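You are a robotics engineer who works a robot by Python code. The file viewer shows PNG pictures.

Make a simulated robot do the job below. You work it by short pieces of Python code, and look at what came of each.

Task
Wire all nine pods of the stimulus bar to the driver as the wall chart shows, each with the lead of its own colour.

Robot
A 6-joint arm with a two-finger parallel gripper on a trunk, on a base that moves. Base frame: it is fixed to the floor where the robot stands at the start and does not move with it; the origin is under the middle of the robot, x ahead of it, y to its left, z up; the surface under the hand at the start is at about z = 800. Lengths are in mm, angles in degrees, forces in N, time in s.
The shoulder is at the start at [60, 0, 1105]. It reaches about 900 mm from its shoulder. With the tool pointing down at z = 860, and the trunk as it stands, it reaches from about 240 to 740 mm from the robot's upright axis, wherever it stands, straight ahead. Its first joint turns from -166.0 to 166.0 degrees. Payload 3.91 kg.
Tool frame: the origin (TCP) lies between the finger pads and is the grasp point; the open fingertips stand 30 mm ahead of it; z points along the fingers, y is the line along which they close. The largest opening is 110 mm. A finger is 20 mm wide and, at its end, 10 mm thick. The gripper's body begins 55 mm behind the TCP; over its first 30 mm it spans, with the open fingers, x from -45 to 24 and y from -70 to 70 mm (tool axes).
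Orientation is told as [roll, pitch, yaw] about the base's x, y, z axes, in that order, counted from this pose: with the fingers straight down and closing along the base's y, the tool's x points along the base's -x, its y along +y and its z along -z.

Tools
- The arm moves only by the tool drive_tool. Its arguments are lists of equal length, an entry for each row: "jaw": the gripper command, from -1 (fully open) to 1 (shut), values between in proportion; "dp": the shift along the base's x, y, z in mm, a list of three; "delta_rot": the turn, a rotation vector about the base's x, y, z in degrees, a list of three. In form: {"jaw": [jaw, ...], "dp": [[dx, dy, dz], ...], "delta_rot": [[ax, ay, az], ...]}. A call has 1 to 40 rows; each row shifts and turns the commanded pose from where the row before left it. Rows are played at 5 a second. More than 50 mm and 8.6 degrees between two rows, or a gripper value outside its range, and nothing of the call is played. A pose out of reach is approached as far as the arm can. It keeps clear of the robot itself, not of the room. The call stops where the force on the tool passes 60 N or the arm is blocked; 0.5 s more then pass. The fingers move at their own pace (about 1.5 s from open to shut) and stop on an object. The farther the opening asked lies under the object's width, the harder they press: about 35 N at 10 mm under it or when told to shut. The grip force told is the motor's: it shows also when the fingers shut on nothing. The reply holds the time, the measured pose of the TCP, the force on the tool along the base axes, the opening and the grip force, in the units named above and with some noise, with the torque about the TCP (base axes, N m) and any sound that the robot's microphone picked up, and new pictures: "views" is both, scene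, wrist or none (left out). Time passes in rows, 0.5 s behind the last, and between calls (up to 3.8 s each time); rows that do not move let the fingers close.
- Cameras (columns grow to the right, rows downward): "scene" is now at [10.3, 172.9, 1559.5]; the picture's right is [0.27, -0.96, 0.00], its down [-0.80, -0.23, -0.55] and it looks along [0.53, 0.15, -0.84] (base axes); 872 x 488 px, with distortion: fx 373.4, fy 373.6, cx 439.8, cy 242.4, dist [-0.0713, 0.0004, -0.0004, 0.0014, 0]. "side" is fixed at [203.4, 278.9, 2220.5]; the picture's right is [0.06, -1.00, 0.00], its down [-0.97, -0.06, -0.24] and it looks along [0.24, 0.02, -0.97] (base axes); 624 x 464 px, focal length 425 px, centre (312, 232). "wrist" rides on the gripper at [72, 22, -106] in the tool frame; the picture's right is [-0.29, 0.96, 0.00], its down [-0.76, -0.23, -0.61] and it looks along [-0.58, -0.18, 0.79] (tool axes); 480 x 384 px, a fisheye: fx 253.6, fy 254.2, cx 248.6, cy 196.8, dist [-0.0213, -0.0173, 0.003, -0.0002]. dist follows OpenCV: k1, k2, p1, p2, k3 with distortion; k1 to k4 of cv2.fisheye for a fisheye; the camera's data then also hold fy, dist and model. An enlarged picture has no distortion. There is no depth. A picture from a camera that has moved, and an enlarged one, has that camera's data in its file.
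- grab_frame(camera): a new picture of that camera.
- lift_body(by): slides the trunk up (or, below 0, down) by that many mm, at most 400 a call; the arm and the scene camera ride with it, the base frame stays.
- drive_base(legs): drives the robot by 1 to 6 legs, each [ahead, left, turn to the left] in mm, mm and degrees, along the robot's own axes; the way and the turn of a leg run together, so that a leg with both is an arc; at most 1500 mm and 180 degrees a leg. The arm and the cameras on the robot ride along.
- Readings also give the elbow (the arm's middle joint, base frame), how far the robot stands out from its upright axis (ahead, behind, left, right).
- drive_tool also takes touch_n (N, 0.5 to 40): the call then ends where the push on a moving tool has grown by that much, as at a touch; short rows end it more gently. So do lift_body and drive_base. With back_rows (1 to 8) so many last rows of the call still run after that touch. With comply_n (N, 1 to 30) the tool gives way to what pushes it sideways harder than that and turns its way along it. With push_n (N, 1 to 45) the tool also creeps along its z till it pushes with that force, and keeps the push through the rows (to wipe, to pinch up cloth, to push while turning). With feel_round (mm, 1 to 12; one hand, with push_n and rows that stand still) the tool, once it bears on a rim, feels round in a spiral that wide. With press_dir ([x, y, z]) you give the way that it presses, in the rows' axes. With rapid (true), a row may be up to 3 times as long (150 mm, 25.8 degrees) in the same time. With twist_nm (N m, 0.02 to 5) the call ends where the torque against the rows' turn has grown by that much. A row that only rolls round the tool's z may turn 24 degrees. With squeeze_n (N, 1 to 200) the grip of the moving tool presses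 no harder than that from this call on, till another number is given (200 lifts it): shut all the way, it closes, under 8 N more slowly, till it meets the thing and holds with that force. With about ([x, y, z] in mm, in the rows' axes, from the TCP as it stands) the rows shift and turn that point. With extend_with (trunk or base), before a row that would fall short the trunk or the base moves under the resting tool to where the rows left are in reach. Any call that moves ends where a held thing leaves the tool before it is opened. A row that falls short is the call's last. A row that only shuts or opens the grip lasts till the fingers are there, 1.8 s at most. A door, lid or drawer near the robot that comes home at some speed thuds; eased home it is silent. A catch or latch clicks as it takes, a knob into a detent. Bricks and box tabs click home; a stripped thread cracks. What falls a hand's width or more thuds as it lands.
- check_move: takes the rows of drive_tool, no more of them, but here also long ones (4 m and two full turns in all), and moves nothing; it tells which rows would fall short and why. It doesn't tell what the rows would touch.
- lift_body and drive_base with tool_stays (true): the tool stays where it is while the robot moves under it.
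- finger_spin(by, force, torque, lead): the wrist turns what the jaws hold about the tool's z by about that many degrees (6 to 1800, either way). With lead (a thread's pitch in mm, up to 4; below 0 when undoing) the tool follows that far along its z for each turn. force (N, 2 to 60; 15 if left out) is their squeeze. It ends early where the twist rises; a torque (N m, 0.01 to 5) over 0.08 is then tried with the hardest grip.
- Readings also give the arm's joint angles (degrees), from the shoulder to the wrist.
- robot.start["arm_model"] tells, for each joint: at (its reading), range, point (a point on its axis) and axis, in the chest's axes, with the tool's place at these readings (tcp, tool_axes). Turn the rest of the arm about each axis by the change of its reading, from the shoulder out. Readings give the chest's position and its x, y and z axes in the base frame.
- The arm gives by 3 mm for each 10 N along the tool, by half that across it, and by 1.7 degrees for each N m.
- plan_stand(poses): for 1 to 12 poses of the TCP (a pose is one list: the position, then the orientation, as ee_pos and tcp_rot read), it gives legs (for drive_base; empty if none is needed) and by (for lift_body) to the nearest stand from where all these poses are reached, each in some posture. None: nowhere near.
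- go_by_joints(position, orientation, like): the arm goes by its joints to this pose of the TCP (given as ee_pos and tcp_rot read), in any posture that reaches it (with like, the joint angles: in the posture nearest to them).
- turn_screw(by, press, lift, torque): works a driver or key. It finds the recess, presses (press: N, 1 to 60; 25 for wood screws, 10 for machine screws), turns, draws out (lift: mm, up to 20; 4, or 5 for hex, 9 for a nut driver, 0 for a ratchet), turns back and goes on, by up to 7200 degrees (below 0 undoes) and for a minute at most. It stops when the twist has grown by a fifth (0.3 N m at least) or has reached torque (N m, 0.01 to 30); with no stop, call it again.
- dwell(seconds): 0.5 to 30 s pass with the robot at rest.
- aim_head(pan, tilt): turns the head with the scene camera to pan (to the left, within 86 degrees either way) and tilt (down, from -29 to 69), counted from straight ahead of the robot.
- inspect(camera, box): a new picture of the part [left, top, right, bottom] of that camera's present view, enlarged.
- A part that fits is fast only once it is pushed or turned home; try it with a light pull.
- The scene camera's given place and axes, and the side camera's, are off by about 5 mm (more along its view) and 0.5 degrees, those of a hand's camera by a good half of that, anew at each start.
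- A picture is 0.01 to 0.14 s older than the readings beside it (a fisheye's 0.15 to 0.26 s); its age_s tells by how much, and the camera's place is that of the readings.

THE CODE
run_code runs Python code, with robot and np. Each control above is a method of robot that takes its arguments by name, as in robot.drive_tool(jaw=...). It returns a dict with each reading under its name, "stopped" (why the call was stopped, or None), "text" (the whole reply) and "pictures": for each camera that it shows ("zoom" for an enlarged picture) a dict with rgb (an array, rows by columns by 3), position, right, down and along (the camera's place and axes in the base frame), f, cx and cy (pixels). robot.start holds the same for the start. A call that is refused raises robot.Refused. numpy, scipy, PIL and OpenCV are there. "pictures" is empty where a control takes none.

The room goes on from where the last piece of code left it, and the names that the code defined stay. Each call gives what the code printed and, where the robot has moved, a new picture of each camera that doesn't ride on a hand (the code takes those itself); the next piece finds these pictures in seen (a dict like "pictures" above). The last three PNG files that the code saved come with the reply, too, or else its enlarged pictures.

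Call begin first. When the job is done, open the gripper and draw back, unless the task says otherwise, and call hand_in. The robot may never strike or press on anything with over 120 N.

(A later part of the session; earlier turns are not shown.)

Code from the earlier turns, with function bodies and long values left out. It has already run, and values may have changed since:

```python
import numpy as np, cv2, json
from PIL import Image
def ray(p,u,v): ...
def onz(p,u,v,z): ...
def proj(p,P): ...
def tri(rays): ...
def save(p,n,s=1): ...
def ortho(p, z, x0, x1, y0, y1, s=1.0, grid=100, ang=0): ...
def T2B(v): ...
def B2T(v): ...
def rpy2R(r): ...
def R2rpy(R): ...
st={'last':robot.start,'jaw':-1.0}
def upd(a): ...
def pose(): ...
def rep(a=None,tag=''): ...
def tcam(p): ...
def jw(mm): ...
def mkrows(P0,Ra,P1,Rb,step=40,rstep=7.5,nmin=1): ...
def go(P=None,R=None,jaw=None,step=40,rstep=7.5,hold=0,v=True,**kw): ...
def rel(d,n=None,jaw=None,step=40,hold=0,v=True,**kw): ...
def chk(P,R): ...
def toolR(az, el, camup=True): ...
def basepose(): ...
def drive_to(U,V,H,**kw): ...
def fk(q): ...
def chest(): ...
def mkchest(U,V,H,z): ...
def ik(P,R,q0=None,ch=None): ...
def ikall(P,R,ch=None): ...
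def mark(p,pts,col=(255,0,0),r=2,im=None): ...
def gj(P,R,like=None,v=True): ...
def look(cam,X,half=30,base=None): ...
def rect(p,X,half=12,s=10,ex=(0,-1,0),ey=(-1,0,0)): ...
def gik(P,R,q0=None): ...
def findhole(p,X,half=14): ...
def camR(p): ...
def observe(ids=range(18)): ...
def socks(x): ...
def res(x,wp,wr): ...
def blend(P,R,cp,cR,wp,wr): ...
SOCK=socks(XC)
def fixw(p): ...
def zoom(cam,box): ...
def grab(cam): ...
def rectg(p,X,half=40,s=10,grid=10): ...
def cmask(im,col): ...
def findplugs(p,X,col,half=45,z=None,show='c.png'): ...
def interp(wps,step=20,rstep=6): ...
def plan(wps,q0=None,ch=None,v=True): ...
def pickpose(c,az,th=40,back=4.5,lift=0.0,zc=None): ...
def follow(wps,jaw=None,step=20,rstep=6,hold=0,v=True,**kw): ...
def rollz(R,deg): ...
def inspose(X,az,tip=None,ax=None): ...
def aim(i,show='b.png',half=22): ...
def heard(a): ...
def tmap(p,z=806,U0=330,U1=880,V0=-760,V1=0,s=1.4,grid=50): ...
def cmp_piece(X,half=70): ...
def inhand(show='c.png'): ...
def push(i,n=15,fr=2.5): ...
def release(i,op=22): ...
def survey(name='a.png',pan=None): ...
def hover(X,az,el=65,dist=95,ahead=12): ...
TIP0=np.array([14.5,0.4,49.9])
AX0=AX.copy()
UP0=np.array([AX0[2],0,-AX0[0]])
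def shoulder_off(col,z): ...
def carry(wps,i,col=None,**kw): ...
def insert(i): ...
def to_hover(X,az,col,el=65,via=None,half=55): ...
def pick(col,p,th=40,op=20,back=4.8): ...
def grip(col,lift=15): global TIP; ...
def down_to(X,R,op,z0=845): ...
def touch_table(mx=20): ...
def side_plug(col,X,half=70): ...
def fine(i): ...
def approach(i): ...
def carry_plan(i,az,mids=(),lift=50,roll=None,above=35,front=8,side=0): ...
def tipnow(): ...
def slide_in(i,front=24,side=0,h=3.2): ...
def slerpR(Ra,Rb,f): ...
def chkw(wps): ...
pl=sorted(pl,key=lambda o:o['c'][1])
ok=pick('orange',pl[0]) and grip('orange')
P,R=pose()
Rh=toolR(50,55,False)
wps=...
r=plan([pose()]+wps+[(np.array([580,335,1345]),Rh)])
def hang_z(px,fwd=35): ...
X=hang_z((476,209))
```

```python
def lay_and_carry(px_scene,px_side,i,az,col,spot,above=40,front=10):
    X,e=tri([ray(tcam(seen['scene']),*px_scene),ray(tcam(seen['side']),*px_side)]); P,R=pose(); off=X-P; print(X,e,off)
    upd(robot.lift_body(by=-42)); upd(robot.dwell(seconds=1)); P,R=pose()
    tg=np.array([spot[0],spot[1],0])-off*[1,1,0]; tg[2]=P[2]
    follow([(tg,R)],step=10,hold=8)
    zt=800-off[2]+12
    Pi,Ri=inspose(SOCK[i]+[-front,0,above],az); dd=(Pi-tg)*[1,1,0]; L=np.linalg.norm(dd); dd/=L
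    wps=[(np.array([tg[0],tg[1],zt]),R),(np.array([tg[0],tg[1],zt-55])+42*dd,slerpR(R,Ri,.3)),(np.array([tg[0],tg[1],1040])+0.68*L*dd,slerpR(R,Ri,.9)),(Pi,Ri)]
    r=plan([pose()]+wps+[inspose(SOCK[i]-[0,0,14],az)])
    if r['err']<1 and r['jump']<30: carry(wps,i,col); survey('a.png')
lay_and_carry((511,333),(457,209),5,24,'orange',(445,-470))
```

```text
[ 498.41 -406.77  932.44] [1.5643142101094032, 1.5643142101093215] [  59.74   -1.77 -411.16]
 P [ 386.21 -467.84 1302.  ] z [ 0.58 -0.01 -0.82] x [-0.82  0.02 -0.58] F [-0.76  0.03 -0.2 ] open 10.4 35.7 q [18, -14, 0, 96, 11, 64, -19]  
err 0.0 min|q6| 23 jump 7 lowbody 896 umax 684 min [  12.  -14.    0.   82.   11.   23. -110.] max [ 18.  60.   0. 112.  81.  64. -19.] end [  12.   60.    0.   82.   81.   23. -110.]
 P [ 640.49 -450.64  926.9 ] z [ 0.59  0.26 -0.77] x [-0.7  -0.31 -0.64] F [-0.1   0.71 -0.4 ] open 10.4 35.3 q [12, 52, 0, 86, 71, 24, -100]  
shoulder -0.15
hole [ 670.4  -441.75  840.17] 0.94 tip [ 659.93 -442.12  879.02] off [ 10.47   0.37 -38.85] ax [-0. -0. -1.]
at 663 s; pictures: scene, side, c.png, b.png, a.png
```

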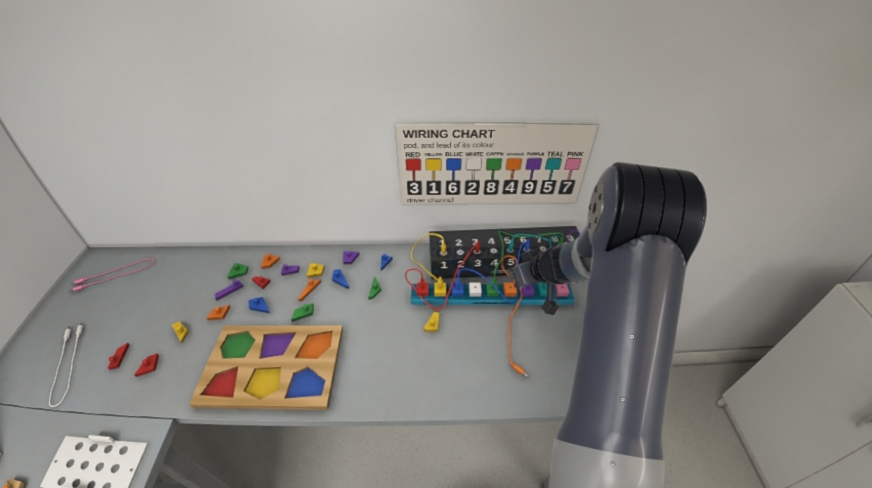

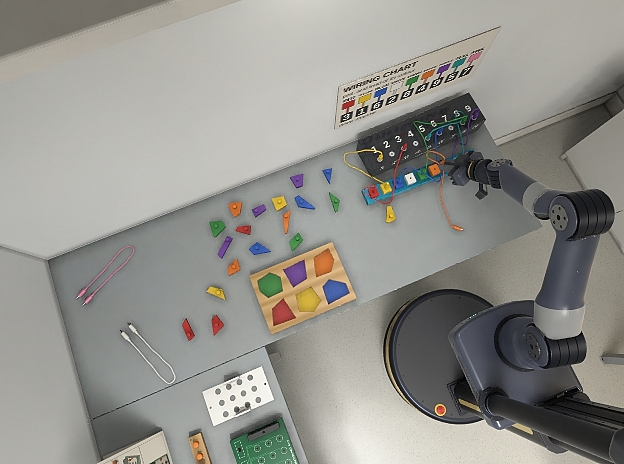

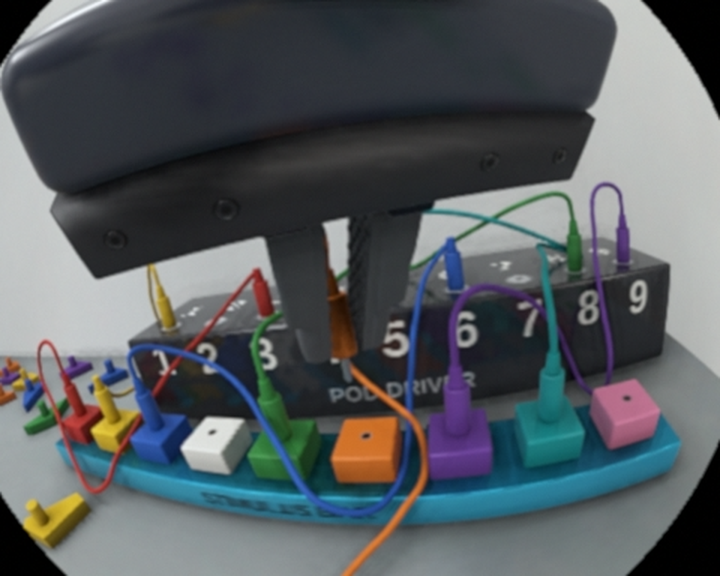

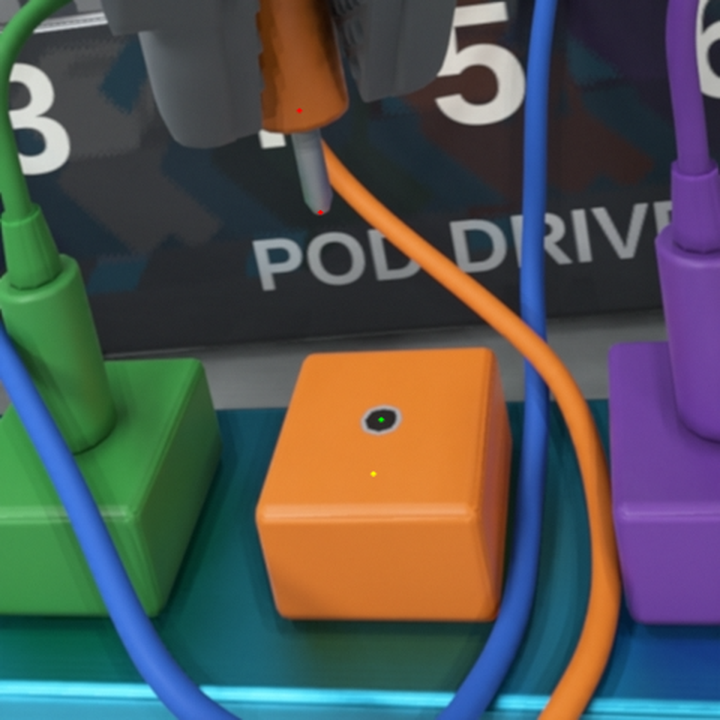

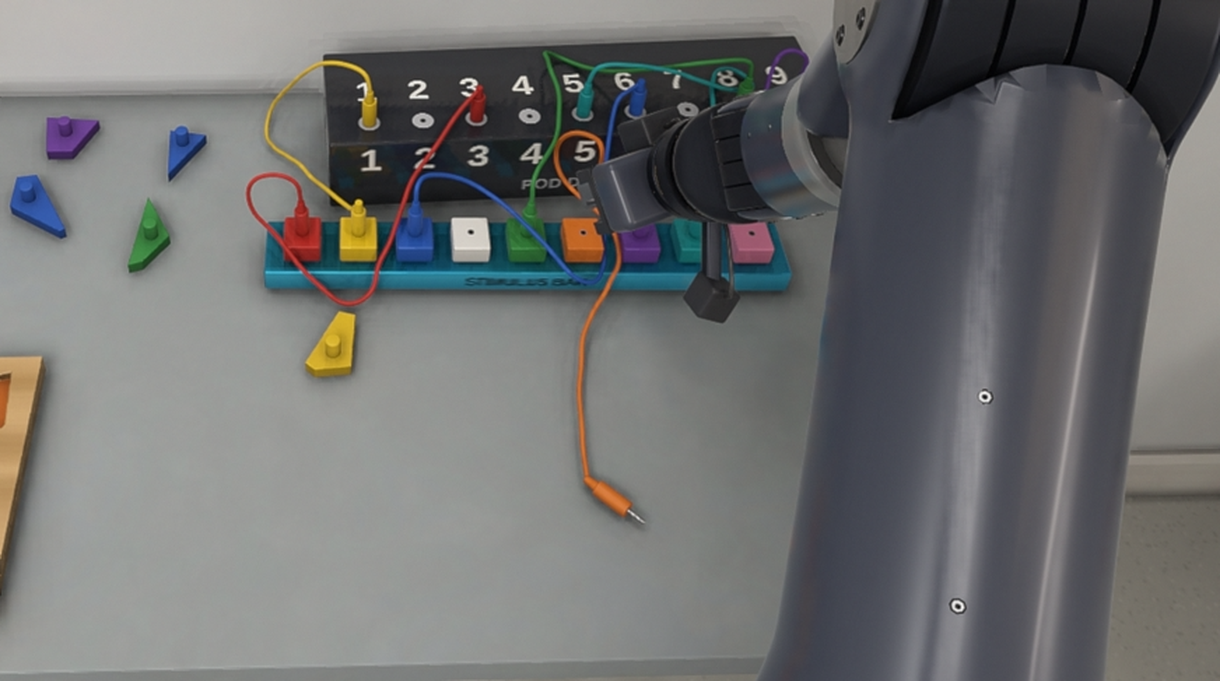

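```python
ok=approach(5); print(ok); aim(5,'b.png',36)
```

```text
hole [ 670.4  -441.75  840.17] 0.94 tip [ 659.93 -442.12  879.02] off [ 10.47   0.37 -38.85] ax [-0. -0. -1.]
hole [ 670.25 -440.86  840.37] 0.95 tip [ 671.62 -440.34  844.96] off [-1.36 -0.52 -4.58] ax [-0. -0. -1.]
hole [ 670.37 -441.91  840.06] 0.94 tip [ 670.83 -441.47  842.52] off [-0.46 -0.43 -2.46] ax [-0. -0. -1.]
True
hole [ 670.39 -442.    840.05] 0.93 tip [ 670.83 -441.47  842.52] off [-0.44 -0.53 -2.47] ax [-0. -0. -1.]
at 665 s; pictures: scene, side, a.png, b.png
```

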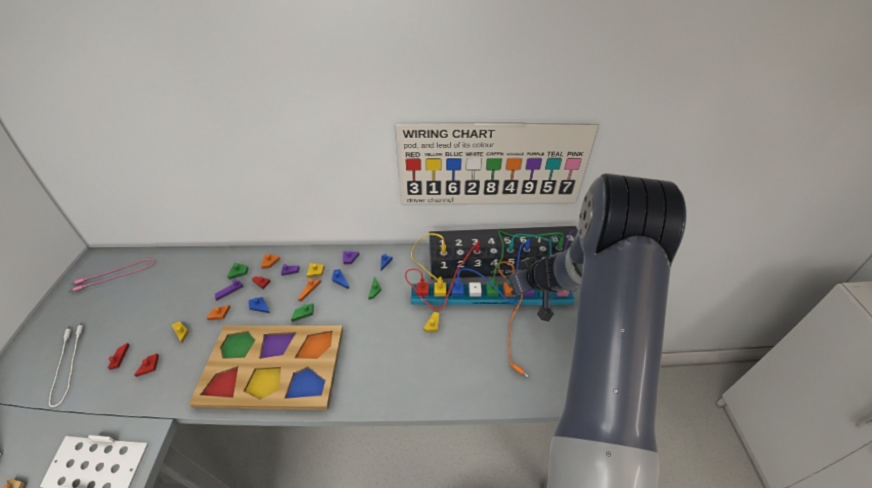

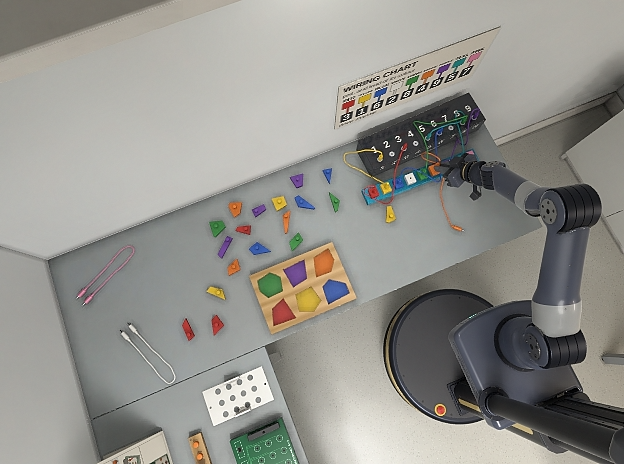

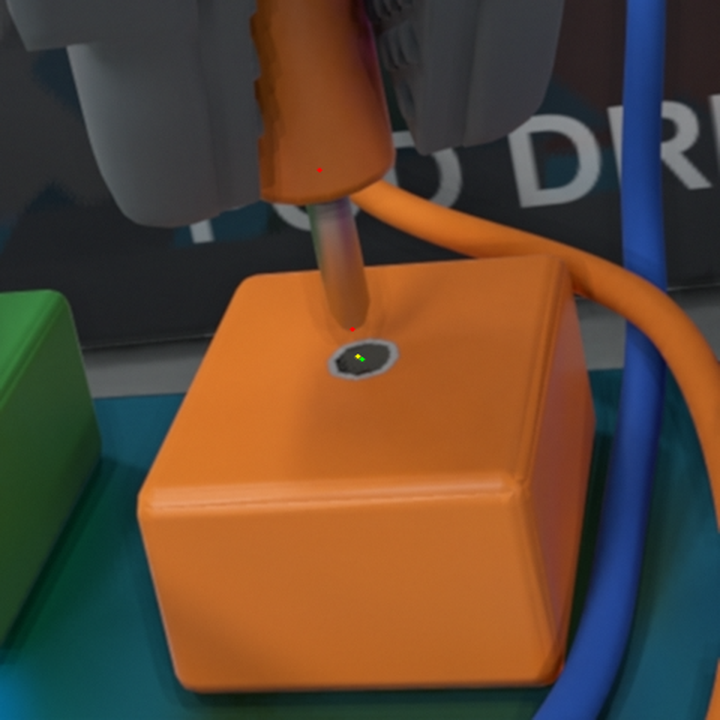

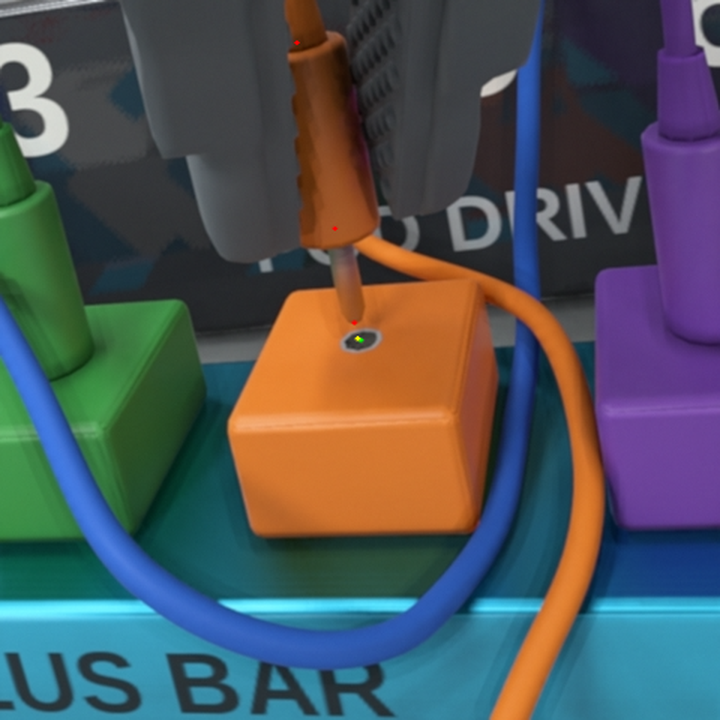

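```python
ok=push(5); print(ok)
if ok:
    release(5); import shutil; shutil.copy('c.png','d.png')
    sd=grab('side'); X=onz(sd,457,228,806); print(X)
    pl=to_hover(X,-130,'orange')
    ok=pick('orange',pl[0]) and grip('orange'); print(ok)
    save(np.array(Image.open('d.png')),'c.png')
    save(zoom('side',[375,90,495,190]),'a.png',1.6)
```

```text
['mean force: [-1.17, -1.08, 6.13]', 'the tool went since the first touch: [-1.3, -1.6, -13.4]', 'heard: snap'] stopped in row 3: it sank and bears again, or is held from two sides; the commanded pose is now the measured one
depth [ 0.74 -0.38 13.86] ax [ 0.03  0.02 -1.  ] F [-2.1, -0.8, 1.5]
True
 P [ 622.77 -464.56  911.2 ] z [ 0.61  0.28 -0.75] x [-0.68 -0.31 -0.67] F [-0.54  0.26 -1.3 ] open 21.5 0.1 q [15, 53, 0, 89, 84, 26, -115]  
[]
[ 457.06 -434.01  806.  ]
err 0.0 min|q6| 25 jump 22 lowbody 929 umax 656 min [  -9.   42.    0.   75.  -18.   25. -115.] max [ 16.  55.   0.  96.  83.  73. -31.] end [ -9.  55.   0.  81. -18.  64. -31.]
plug [ 453.22 -434.39  806.  ] az -133.6 L 27.9 W 12.4
err 0.0 min|q6| 64 jump 5 lowbody 848 umax 587 min [-11.  55.   0.  69. -27.  64. -31.] max [ -9.  71.   0.  81. -18.  85. -22.] end [-11.  71.   0.  69. -27.  84. -22.]
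resid [ -0.23  -2.37 -14.93]
corner [ 456.34 -431.26  800.19] True off 0.35
 P [ 467.9  -418.29  841.6 ] z [-0.53 -0.55 -0.64] x [-0.44 -0.46  0.77] F [ 0.36 -0.17 -0.1 ] open 10.6 35.0 q [-11, 71, 0, 69, -27, 84, -22]  
held off 0.55
True
at 683 s; pictures: scene, side, b.png, c.png, a.png
```

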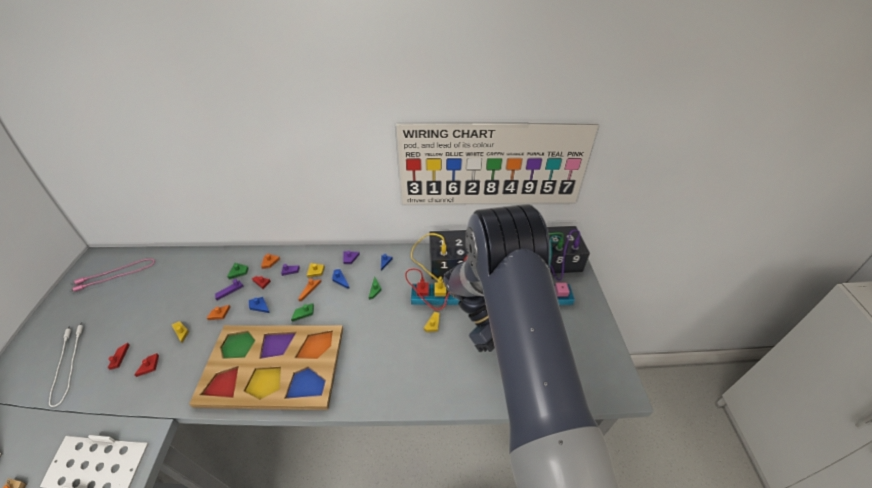

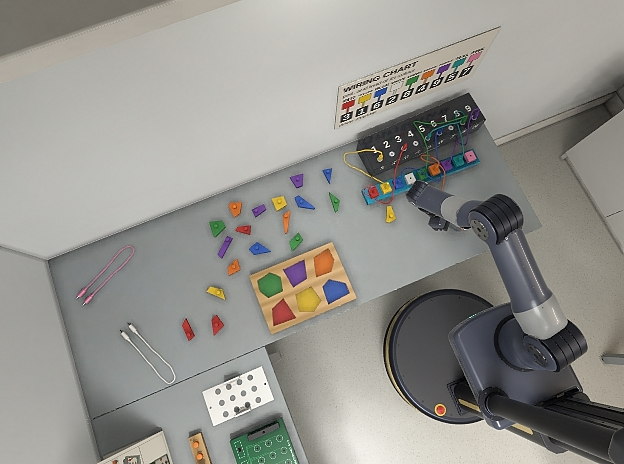

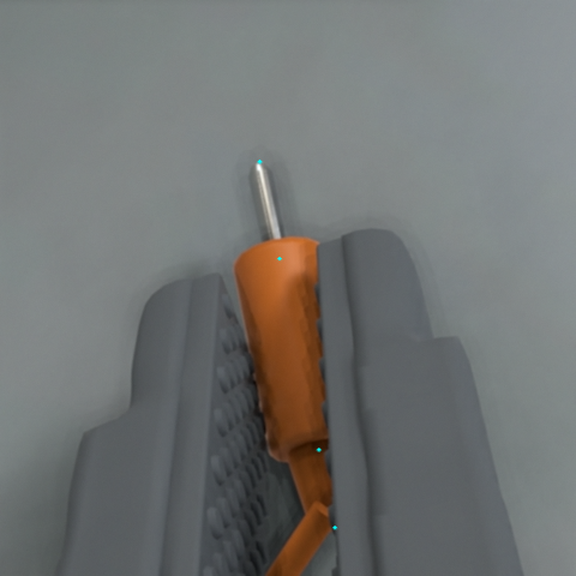

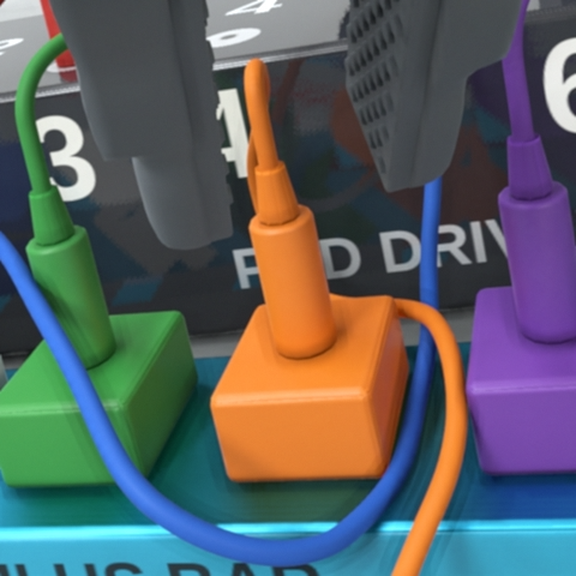

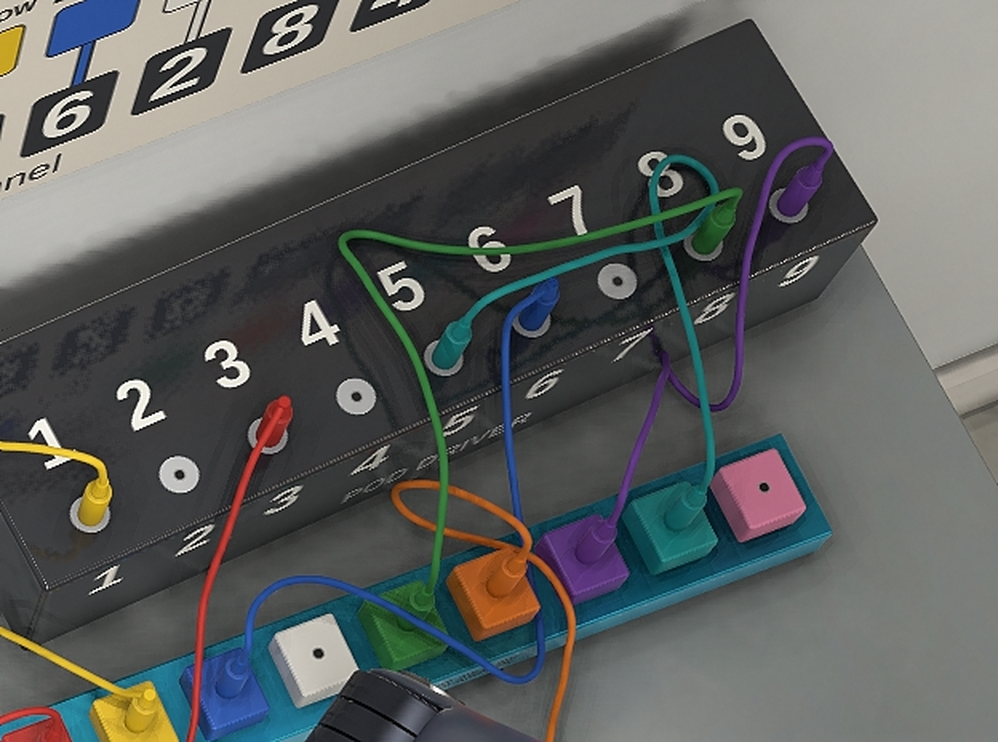

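```python
wps,r=carry_plan(12,20,lift=35,mids=[(560,-450,975),(680,-445,1010)],above=40,front=15)
if r['err']<1 and r['jump']<30:
    carry(wps,12,'orange'); ok=approach(12); print(ok); aim(12,'b.png',36)
```

```text
err 0.0 min|q6| 23 jump 8 lowbody 846 umax 782 min [-11.  46.   0.  62. -27.  23. -64.] max [  8.  72.   0.  76.  46.  87. -22.] end [  5.  64.   0.  62.  46.  23. -64.]
 P [ 733.75 -414.68  967.3 ] z [ 0.61  0.22 -0.76] x [-0.72 -0.26 -0.65] F [-0.25 -0.77  0.5 ] open 10.6 34.9 q [6, 56, 0, 67, 42, 26, -60]  
shoulder 0.45
hole [ 769.25 -406.06  878.48] 0.96 tip [ 753.6  -406.96  918.99] off [ 15.65   0.9  -40.51] ax [ 0.  0. -1.]
hole [ 769.25 -406.06  878.48] 0.96 tip [ 753.6  -406.96  918.99] off [ 15.65   0.9  -40.51] ax [ 0.  0. -1.]
hole [ 768.94 -405.55  878.16] 0.95 tip [ 769.2  -405.82  884.18] off [-0.26  0.27 -6.02] ax [ 0.  0. -1.]
hole [ 769.24 -406.42  878.34] 0.95 tip [ 768.22 -406.39  882.16] off [ 1.03 -0.03 -3.82] ax [ 0.  0. -1.]
True
hole [ 769.24 -406.42  878.34] 0.94 tip [ 768.22 -406.39  882.16] off [ 1.03 -0.03 -3.82] ax [ 0.  0. -1.]
at 693 s; pictures: scene, side, c.png, a.png, b.png
```

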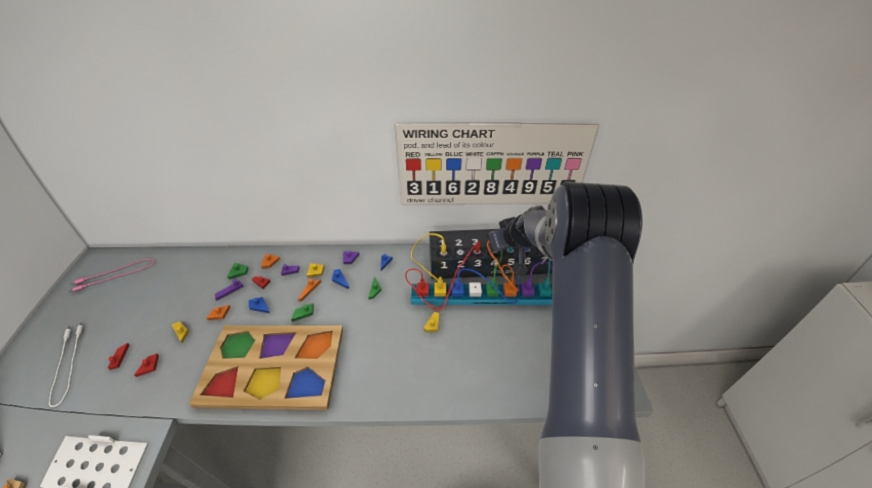

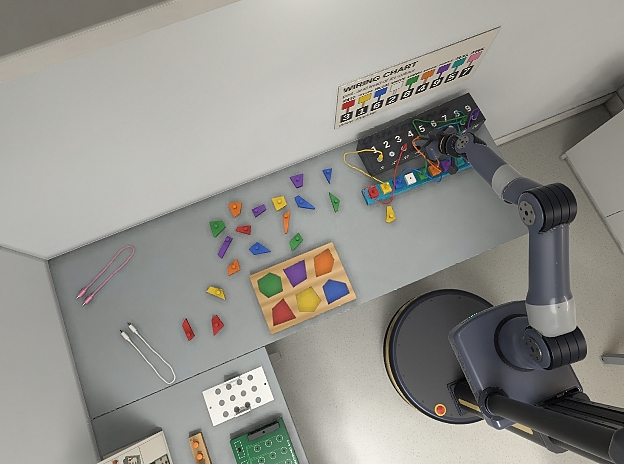

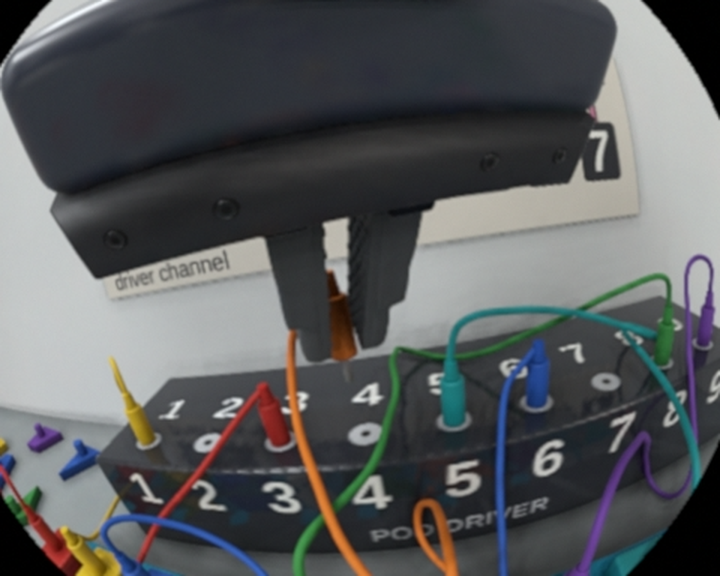

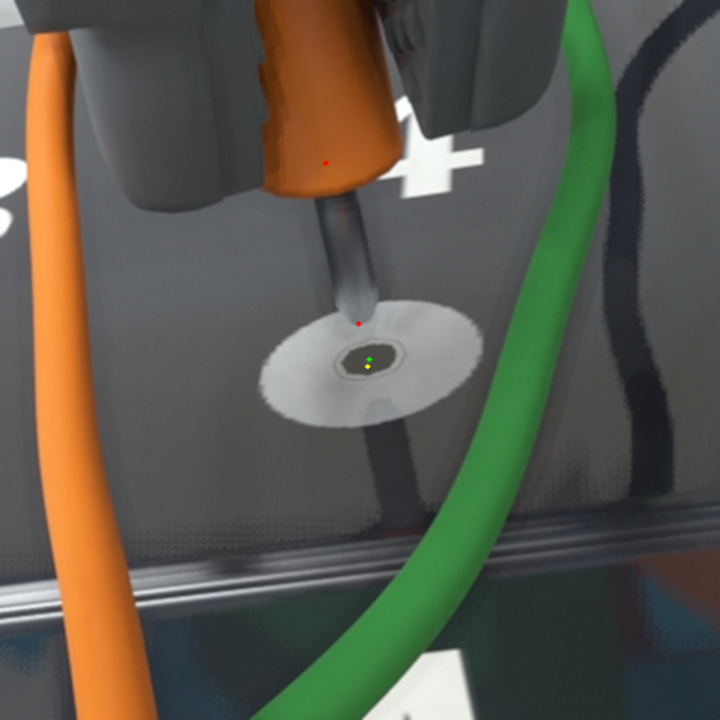

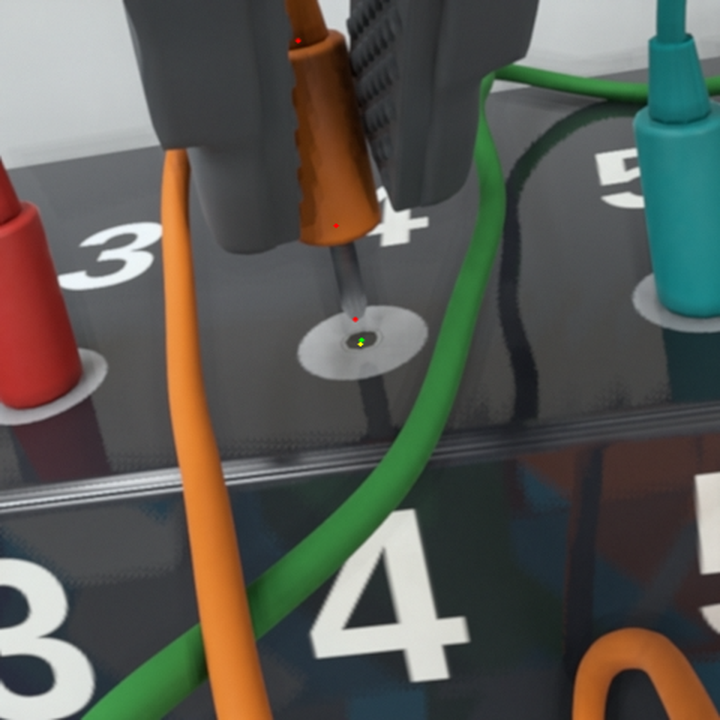

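```python
ok=push(12); print(ok)
if ok: release(12)
```

```text
['mean force: [-1.77, -0.15, 5.99]', 'the tool went since the first touch: [-0.7, -1.3, -6.7]', 'heard: snap'] stopped in row 3: it sank and bears again, or is held from two sides; the commanded pose is now the measured one
depth [ 0.15 -0.93 14.18] ax [ 0.04  0.02 -1.  ] F [-1.6, -0.7, 2.6]
True
 P [ 718.13 -423.74  948.9 ] z [ 0.63  0.25 -0.74] x [-0.69 -0.25 -0.67] F [ 0.68 -0.66 -0.2 ] open 21.3 0.0 q [8, 57, 0, 71, 57, 24, -77]  
[]
at 700 s; pictures: scene, side, b.png, c.png
```

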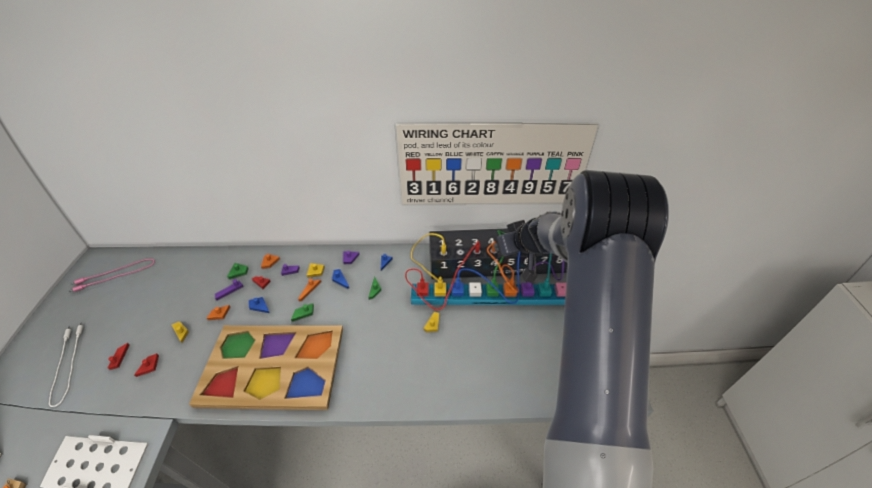

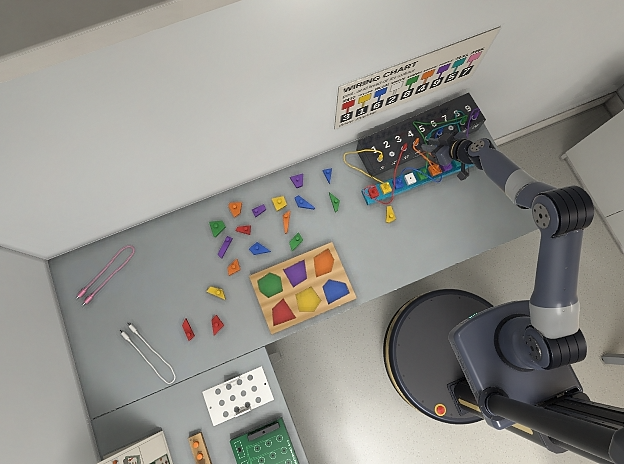

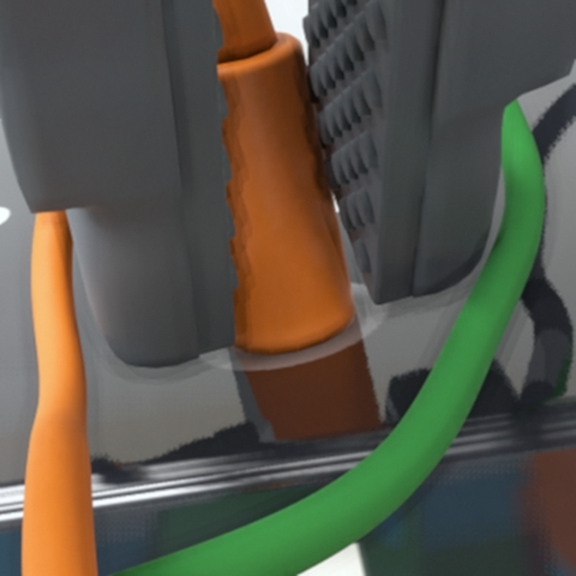

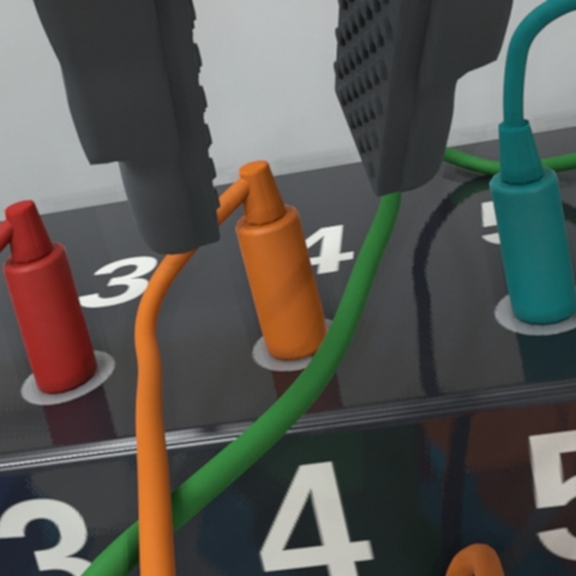

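```python
def go_corner():
    P,R=pose()
    wps=[(P+[-12,0,50],R),(np.array([560,-410,1090]),toolR(5,70,False)),(np.array([430,-400,1150]),toolR(0,90,False))]
    r=plan([pose()]+wps); assert r['err']<1
    follow(wps,step=25,hold=1); survey('c.png')
    upl=st['last']['trunk travel left (down, up)'][1]
    a=upd(robot.lift_body(by=float(upl-1))); print(a['chest position'])
    p,h=basepose(); a=upd(robot.drive_base(legs=[[0,0,float(50-h)]])); print(basepose(),a['stopped'])
    a=drive_to(200,-70,50); assert not a['stopped']
    a=drive_to(300,0,50,touch_n=10); assert not a['stopped']; rep()
    upd(robot.aim_head(pan=10,tilt=55))
go_corner()
wps=[(np.array([540,560,1080]),toolR(60,85,True)@np.eye(3))]
H=hover([545,705],20); m=(np.array([530,600,1050]),toolR(20,75,True))
for sg in(1,-1):
    P,R=pose(); plan([pose(),((P+m[0])/2,rollz(R,sg*75)),m,H])
```

```text
err 0.0 min|q6| 23 jump 13 lowbody 966 umax 751 min [ -1.  13.   0.  71.   0.  23. -76.] max [ 8. 57.  0. 92. 57. 75. -0.] end [-1. 13.  0. 92.  0. 75. -0.]
 P [ 430.45 -400.42 1148.9 ] z [ 0.01  0.   -1.  ] x [-1.   -0.   -0.01] F [-0.93 -0.33 -0.5 ] open 21.3 0.0 q [0, 13, 0, 92, 0, 75, -1]  
[170.2, -356.9, 1148.7]
(array([  -1.43, -396.95]), 50.8) None
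base (array([191.45, -79.68]), 50.5) None
base (array([301.9 ,   3.47]), 50.8) None
 P [ 574.02  336.12 1190.1 ] z [ 0.    0.01 -1.  ] x [-0.62 -0.78 -0.01] F [0.17 0.36 0.1 ] open 21.3 0.0 q [0, 13, 0, 92, 0, 75, -1]  
err 123.5 min|q6| 2 jump 106 lowbody 931 umax 643 min [-32.  13.   0.  47.  -4. -53.  -1.] max [ -0.  74.   0.  93. 159.  75. 172.] end [-32.  74.   0.  47. 151. -51.  80.]
err 0.0 min|q6| 51 jump 7 lowbody 931 umax 644 min [ -32.   13.    0.   47.  -29.   51. -118.] max [-0. 74.  0. 92.  0. 75. -1.] end [ -32.   74.    0.   47.  -29.   51. -100.]
at 715 s; pictures: scene, side, c.png
```

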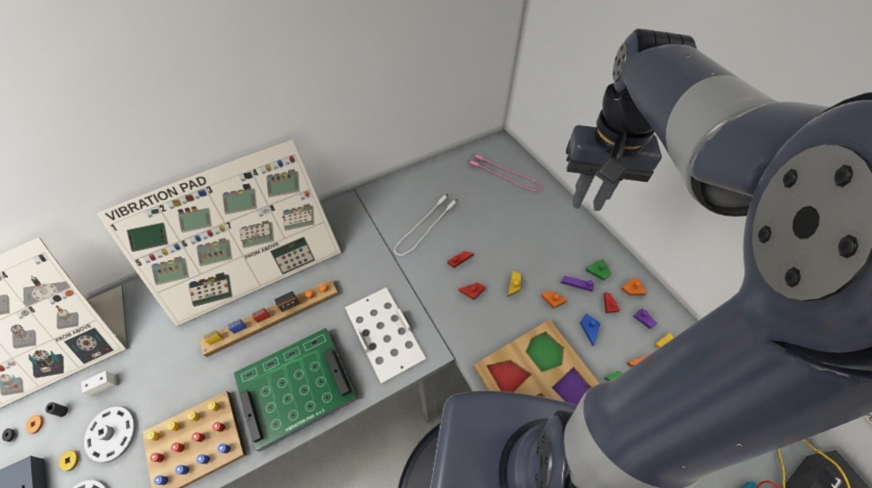

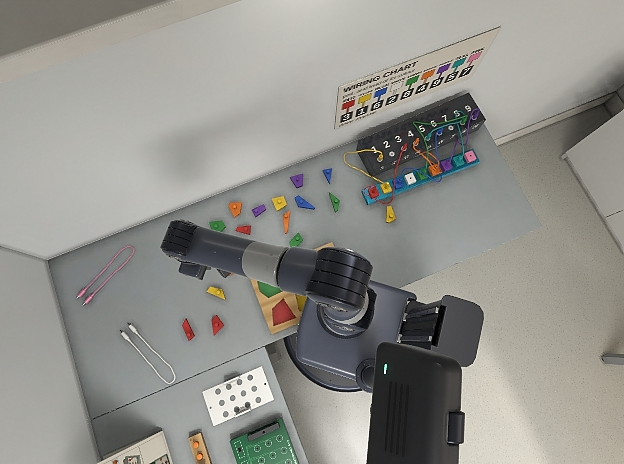

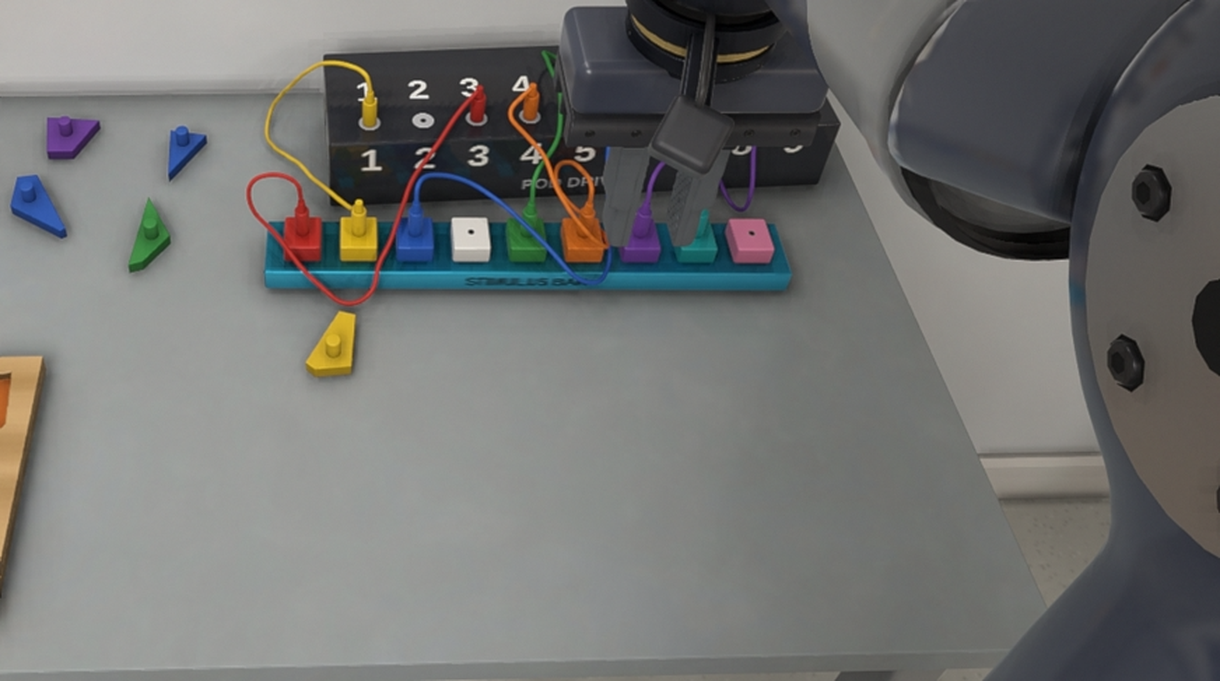

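```python
P,R=pose(); wps=[((P+m[0])/2,rollz(R,-75)),m,H]
if chkw(wps):
    follow(wps,step=25,rstep=7,hold=2)
    w=grab('wrist'); save(w['rgb'],'a.png',1.5); z=look('wrist',[543,710,806],60,w); pl=findplugs(z,[543,710],'white',55)
```

```text
every row is in reach
 P [496.09 687.94 891.7 ] z [ 0.4   0.14 -0.91] x [0.85 0.31 0.42] F [-0.16 -0.81 -0.4 ] open 21.3 0.1 q [-32, 74, 0, 48, -29, 51, -100]  
plug [552.67 695.78 806.  ] az 23.8 L 25.8 W 11.4
plug [539.65 725.12 806.  ] az 24.0 L 26.0 W 11.5
plug [520.14 660.46 806.  ] az 179.8 L 32.1 W 11.4
plug [497.55 749.01 806.  ] az 79.8 L 32.8 W 18.0
plug [496.39 688.97 806.  ] az -140.8 L 14.1 W 13.8
at 722 s; pictures: scene, side, a.png, c.png
```

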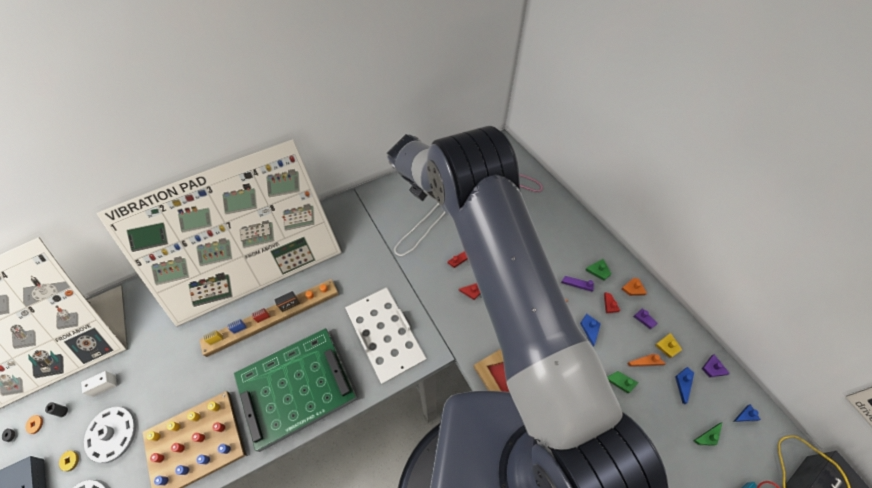

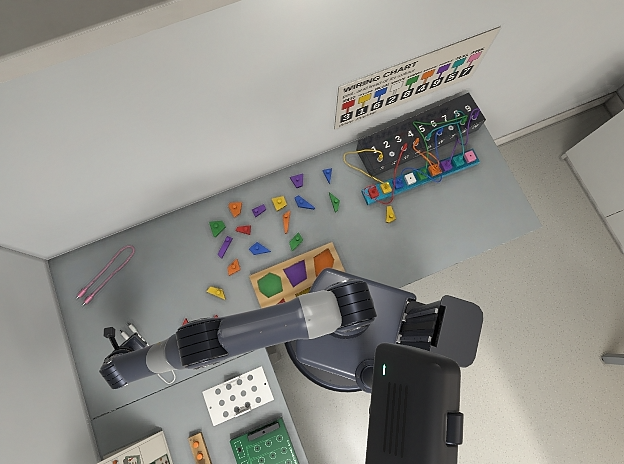

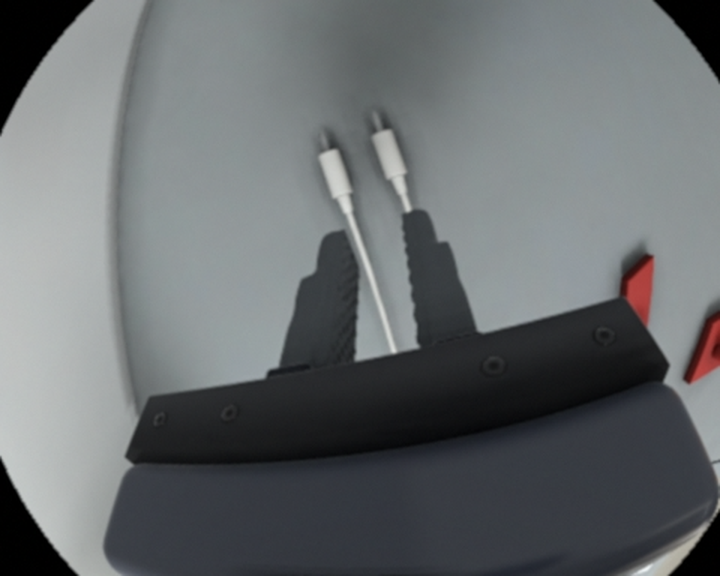

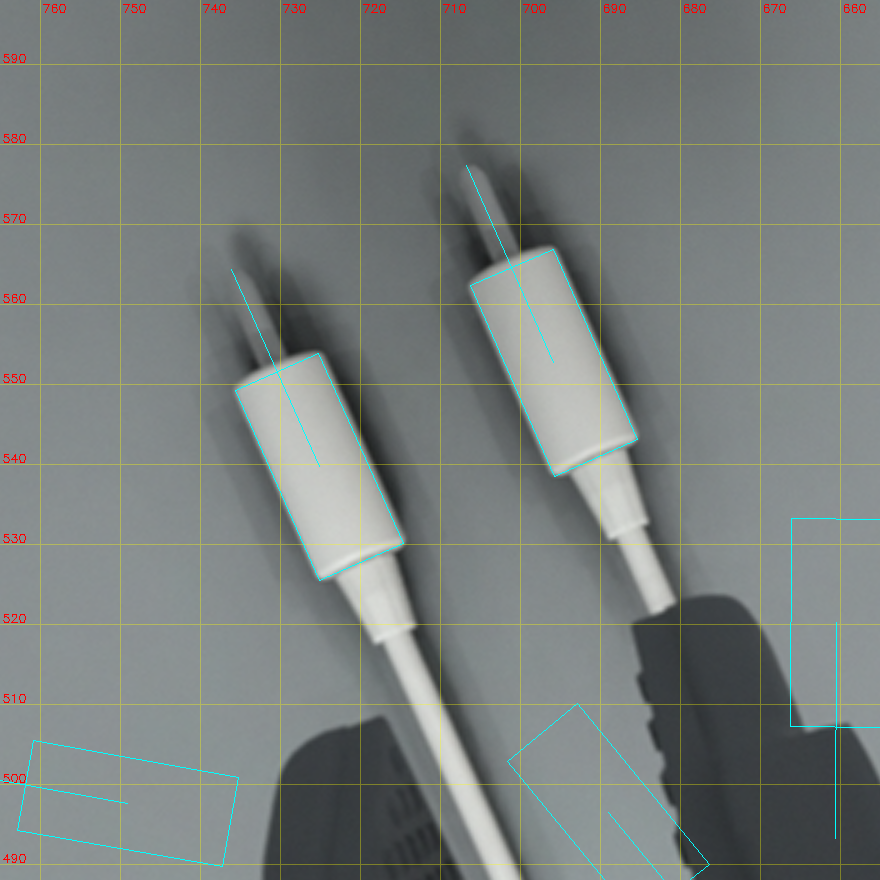

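```python
_cm=cmask
def cmask(im,col):
    if col!='white': return _cm(im,col)
    b=cv2.GaussianBlur(im,(0,0),1.0).astype(int); g=b.mean(2); hi=np.percentile(g,97.5); bg=np.median(g)
    return ((g>bg+0.5*(hi-bg))&(b[...,0]-b[...,2]>-6)&(np.ptp(b,axis=2)<40)).astype(np.uint8)
def shoulder_off(col,z):
    X=z['P']+z['R']@(TIP0-14*AX0+5.5*UP0)
    im,P=rect(z,X,12,10,ex=z['R'][:,1],ey=-z['R']@AX0)
    if col=='white':
        g=cv2.GaussianBlur(im.mean(2).astype(np.float32),(0,0),1.5)
        prof=np.percentile(g[:,95:165],40,axis=1); gr=np.gradient(prof); k=int(np.argmax(gr[50:190]))+50; return (119.5-k)/10
    m=cmask(im,col); rows=np.where(m[:,60:180].sum(1)>45)[0]
    return (119.5-rows[0])/10 if len(rows) else None
ok=pick('white',pl[0]); print(ok)
if ok: print(grip('white'))
```

```text
err 0.0 min|q6| 44 jump 11 lowbody 848 umax 568 min [ -34.   74.    0.   47.  -73.   44. -100.] max [-32.  82.   0.  53. -29.  51. -64.] end [-34.  82.   0.  52. -73.  45. -64.]
resid [ -2.    -1.53 -15.95]
corner [547.51 692.55 799.63] True off 1.75
True
 P [531.54 686.54 841.5 ] z [ 0.7   0.31 -0.65] x [0.59 0.26 0.76] F [ 0.55 -0.48 -0.5 ] open 10.5 35.1 q [-34, 82, 0, 53, -73, 44, -63]  
held off 1.65
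True
at 730 s; pictures: scene, side, b.png
```

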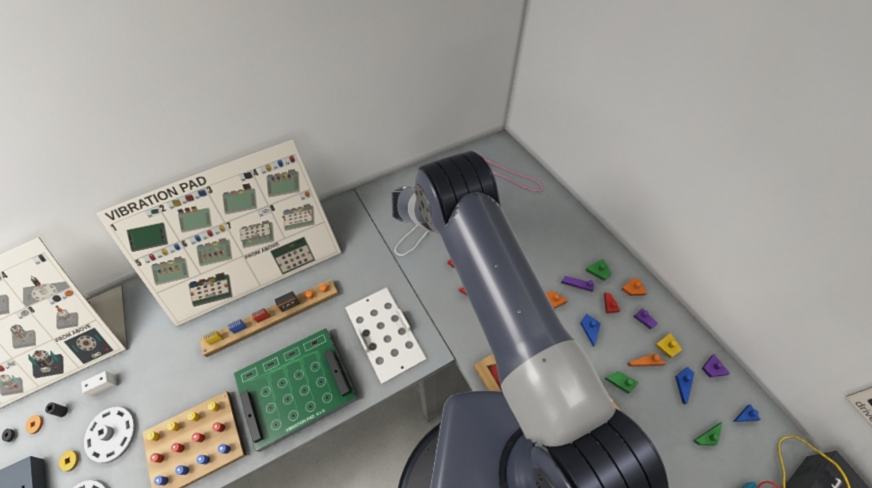

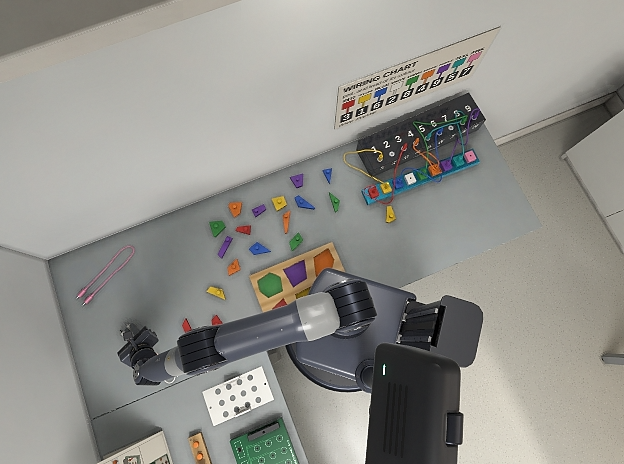

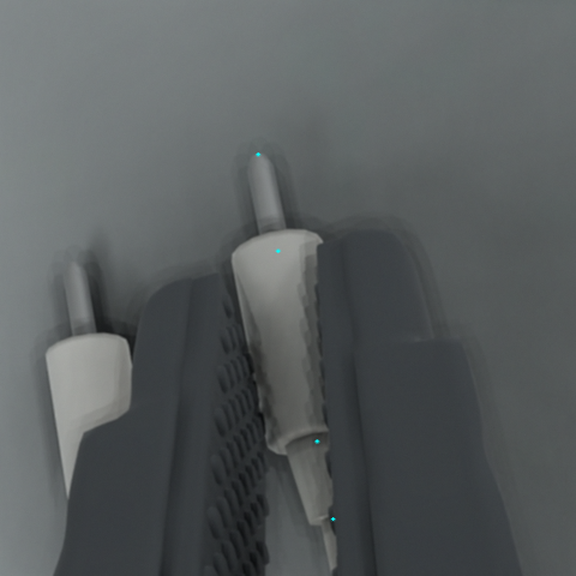

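```python
P,R=pose(); Rh=toolR(50,55,False)
w1=[(np.array([540,690,1100]),R),(np.array([560,680,1360]),R)]
for sg in(1,-1):
    w2=[(np.array([570,600,1360]),rollz(slerpR(R,toolR(50,55,True),.5),sg*90)),(np.array([580,500,1350]),Rh),(np.array([580,335,1350]),Rh)]
    r=plan([pose()]+w1+w2)
    if r['err']<1 and r['jump']<30: best=w2
if chkw(w1):
    follow(w1,step=12,rstep=5,hold=5); upd(robot.aim_head(pan=20,tilt=48))
```

```text
err 0.0 min|q6| 45 jump 7 lowbody 847 umax 626 min [ -35.   -8.    0.   26.  -72.   45. -124.] max [ 1. 82.  0. 91.  0. 79. 17.] end [ 1. -8.  0. 91.  0. 63.  0.]
err 131.7 min|q6| 5 jump 55 lowbody 847 umax 626 min [ -35.   -8.    0.   26. -164.  -64. -172.] max [  6.  82.   0.  95. -37.  79. -64.] end [   6.   -8.    0.   90. -164.  -64. -172.]
every row is in reach
 P [ 560.03  682.38 1359.8 ] z [ 0.7   0.31 -0.64] x [0.59 0.26 0.76] F [-0.18  0.31 -0.2 ] open 10.5 36.0 q [-32, 47, 0, 26, -42, 79, -124]
at 741 s; pictures: scene, side
```

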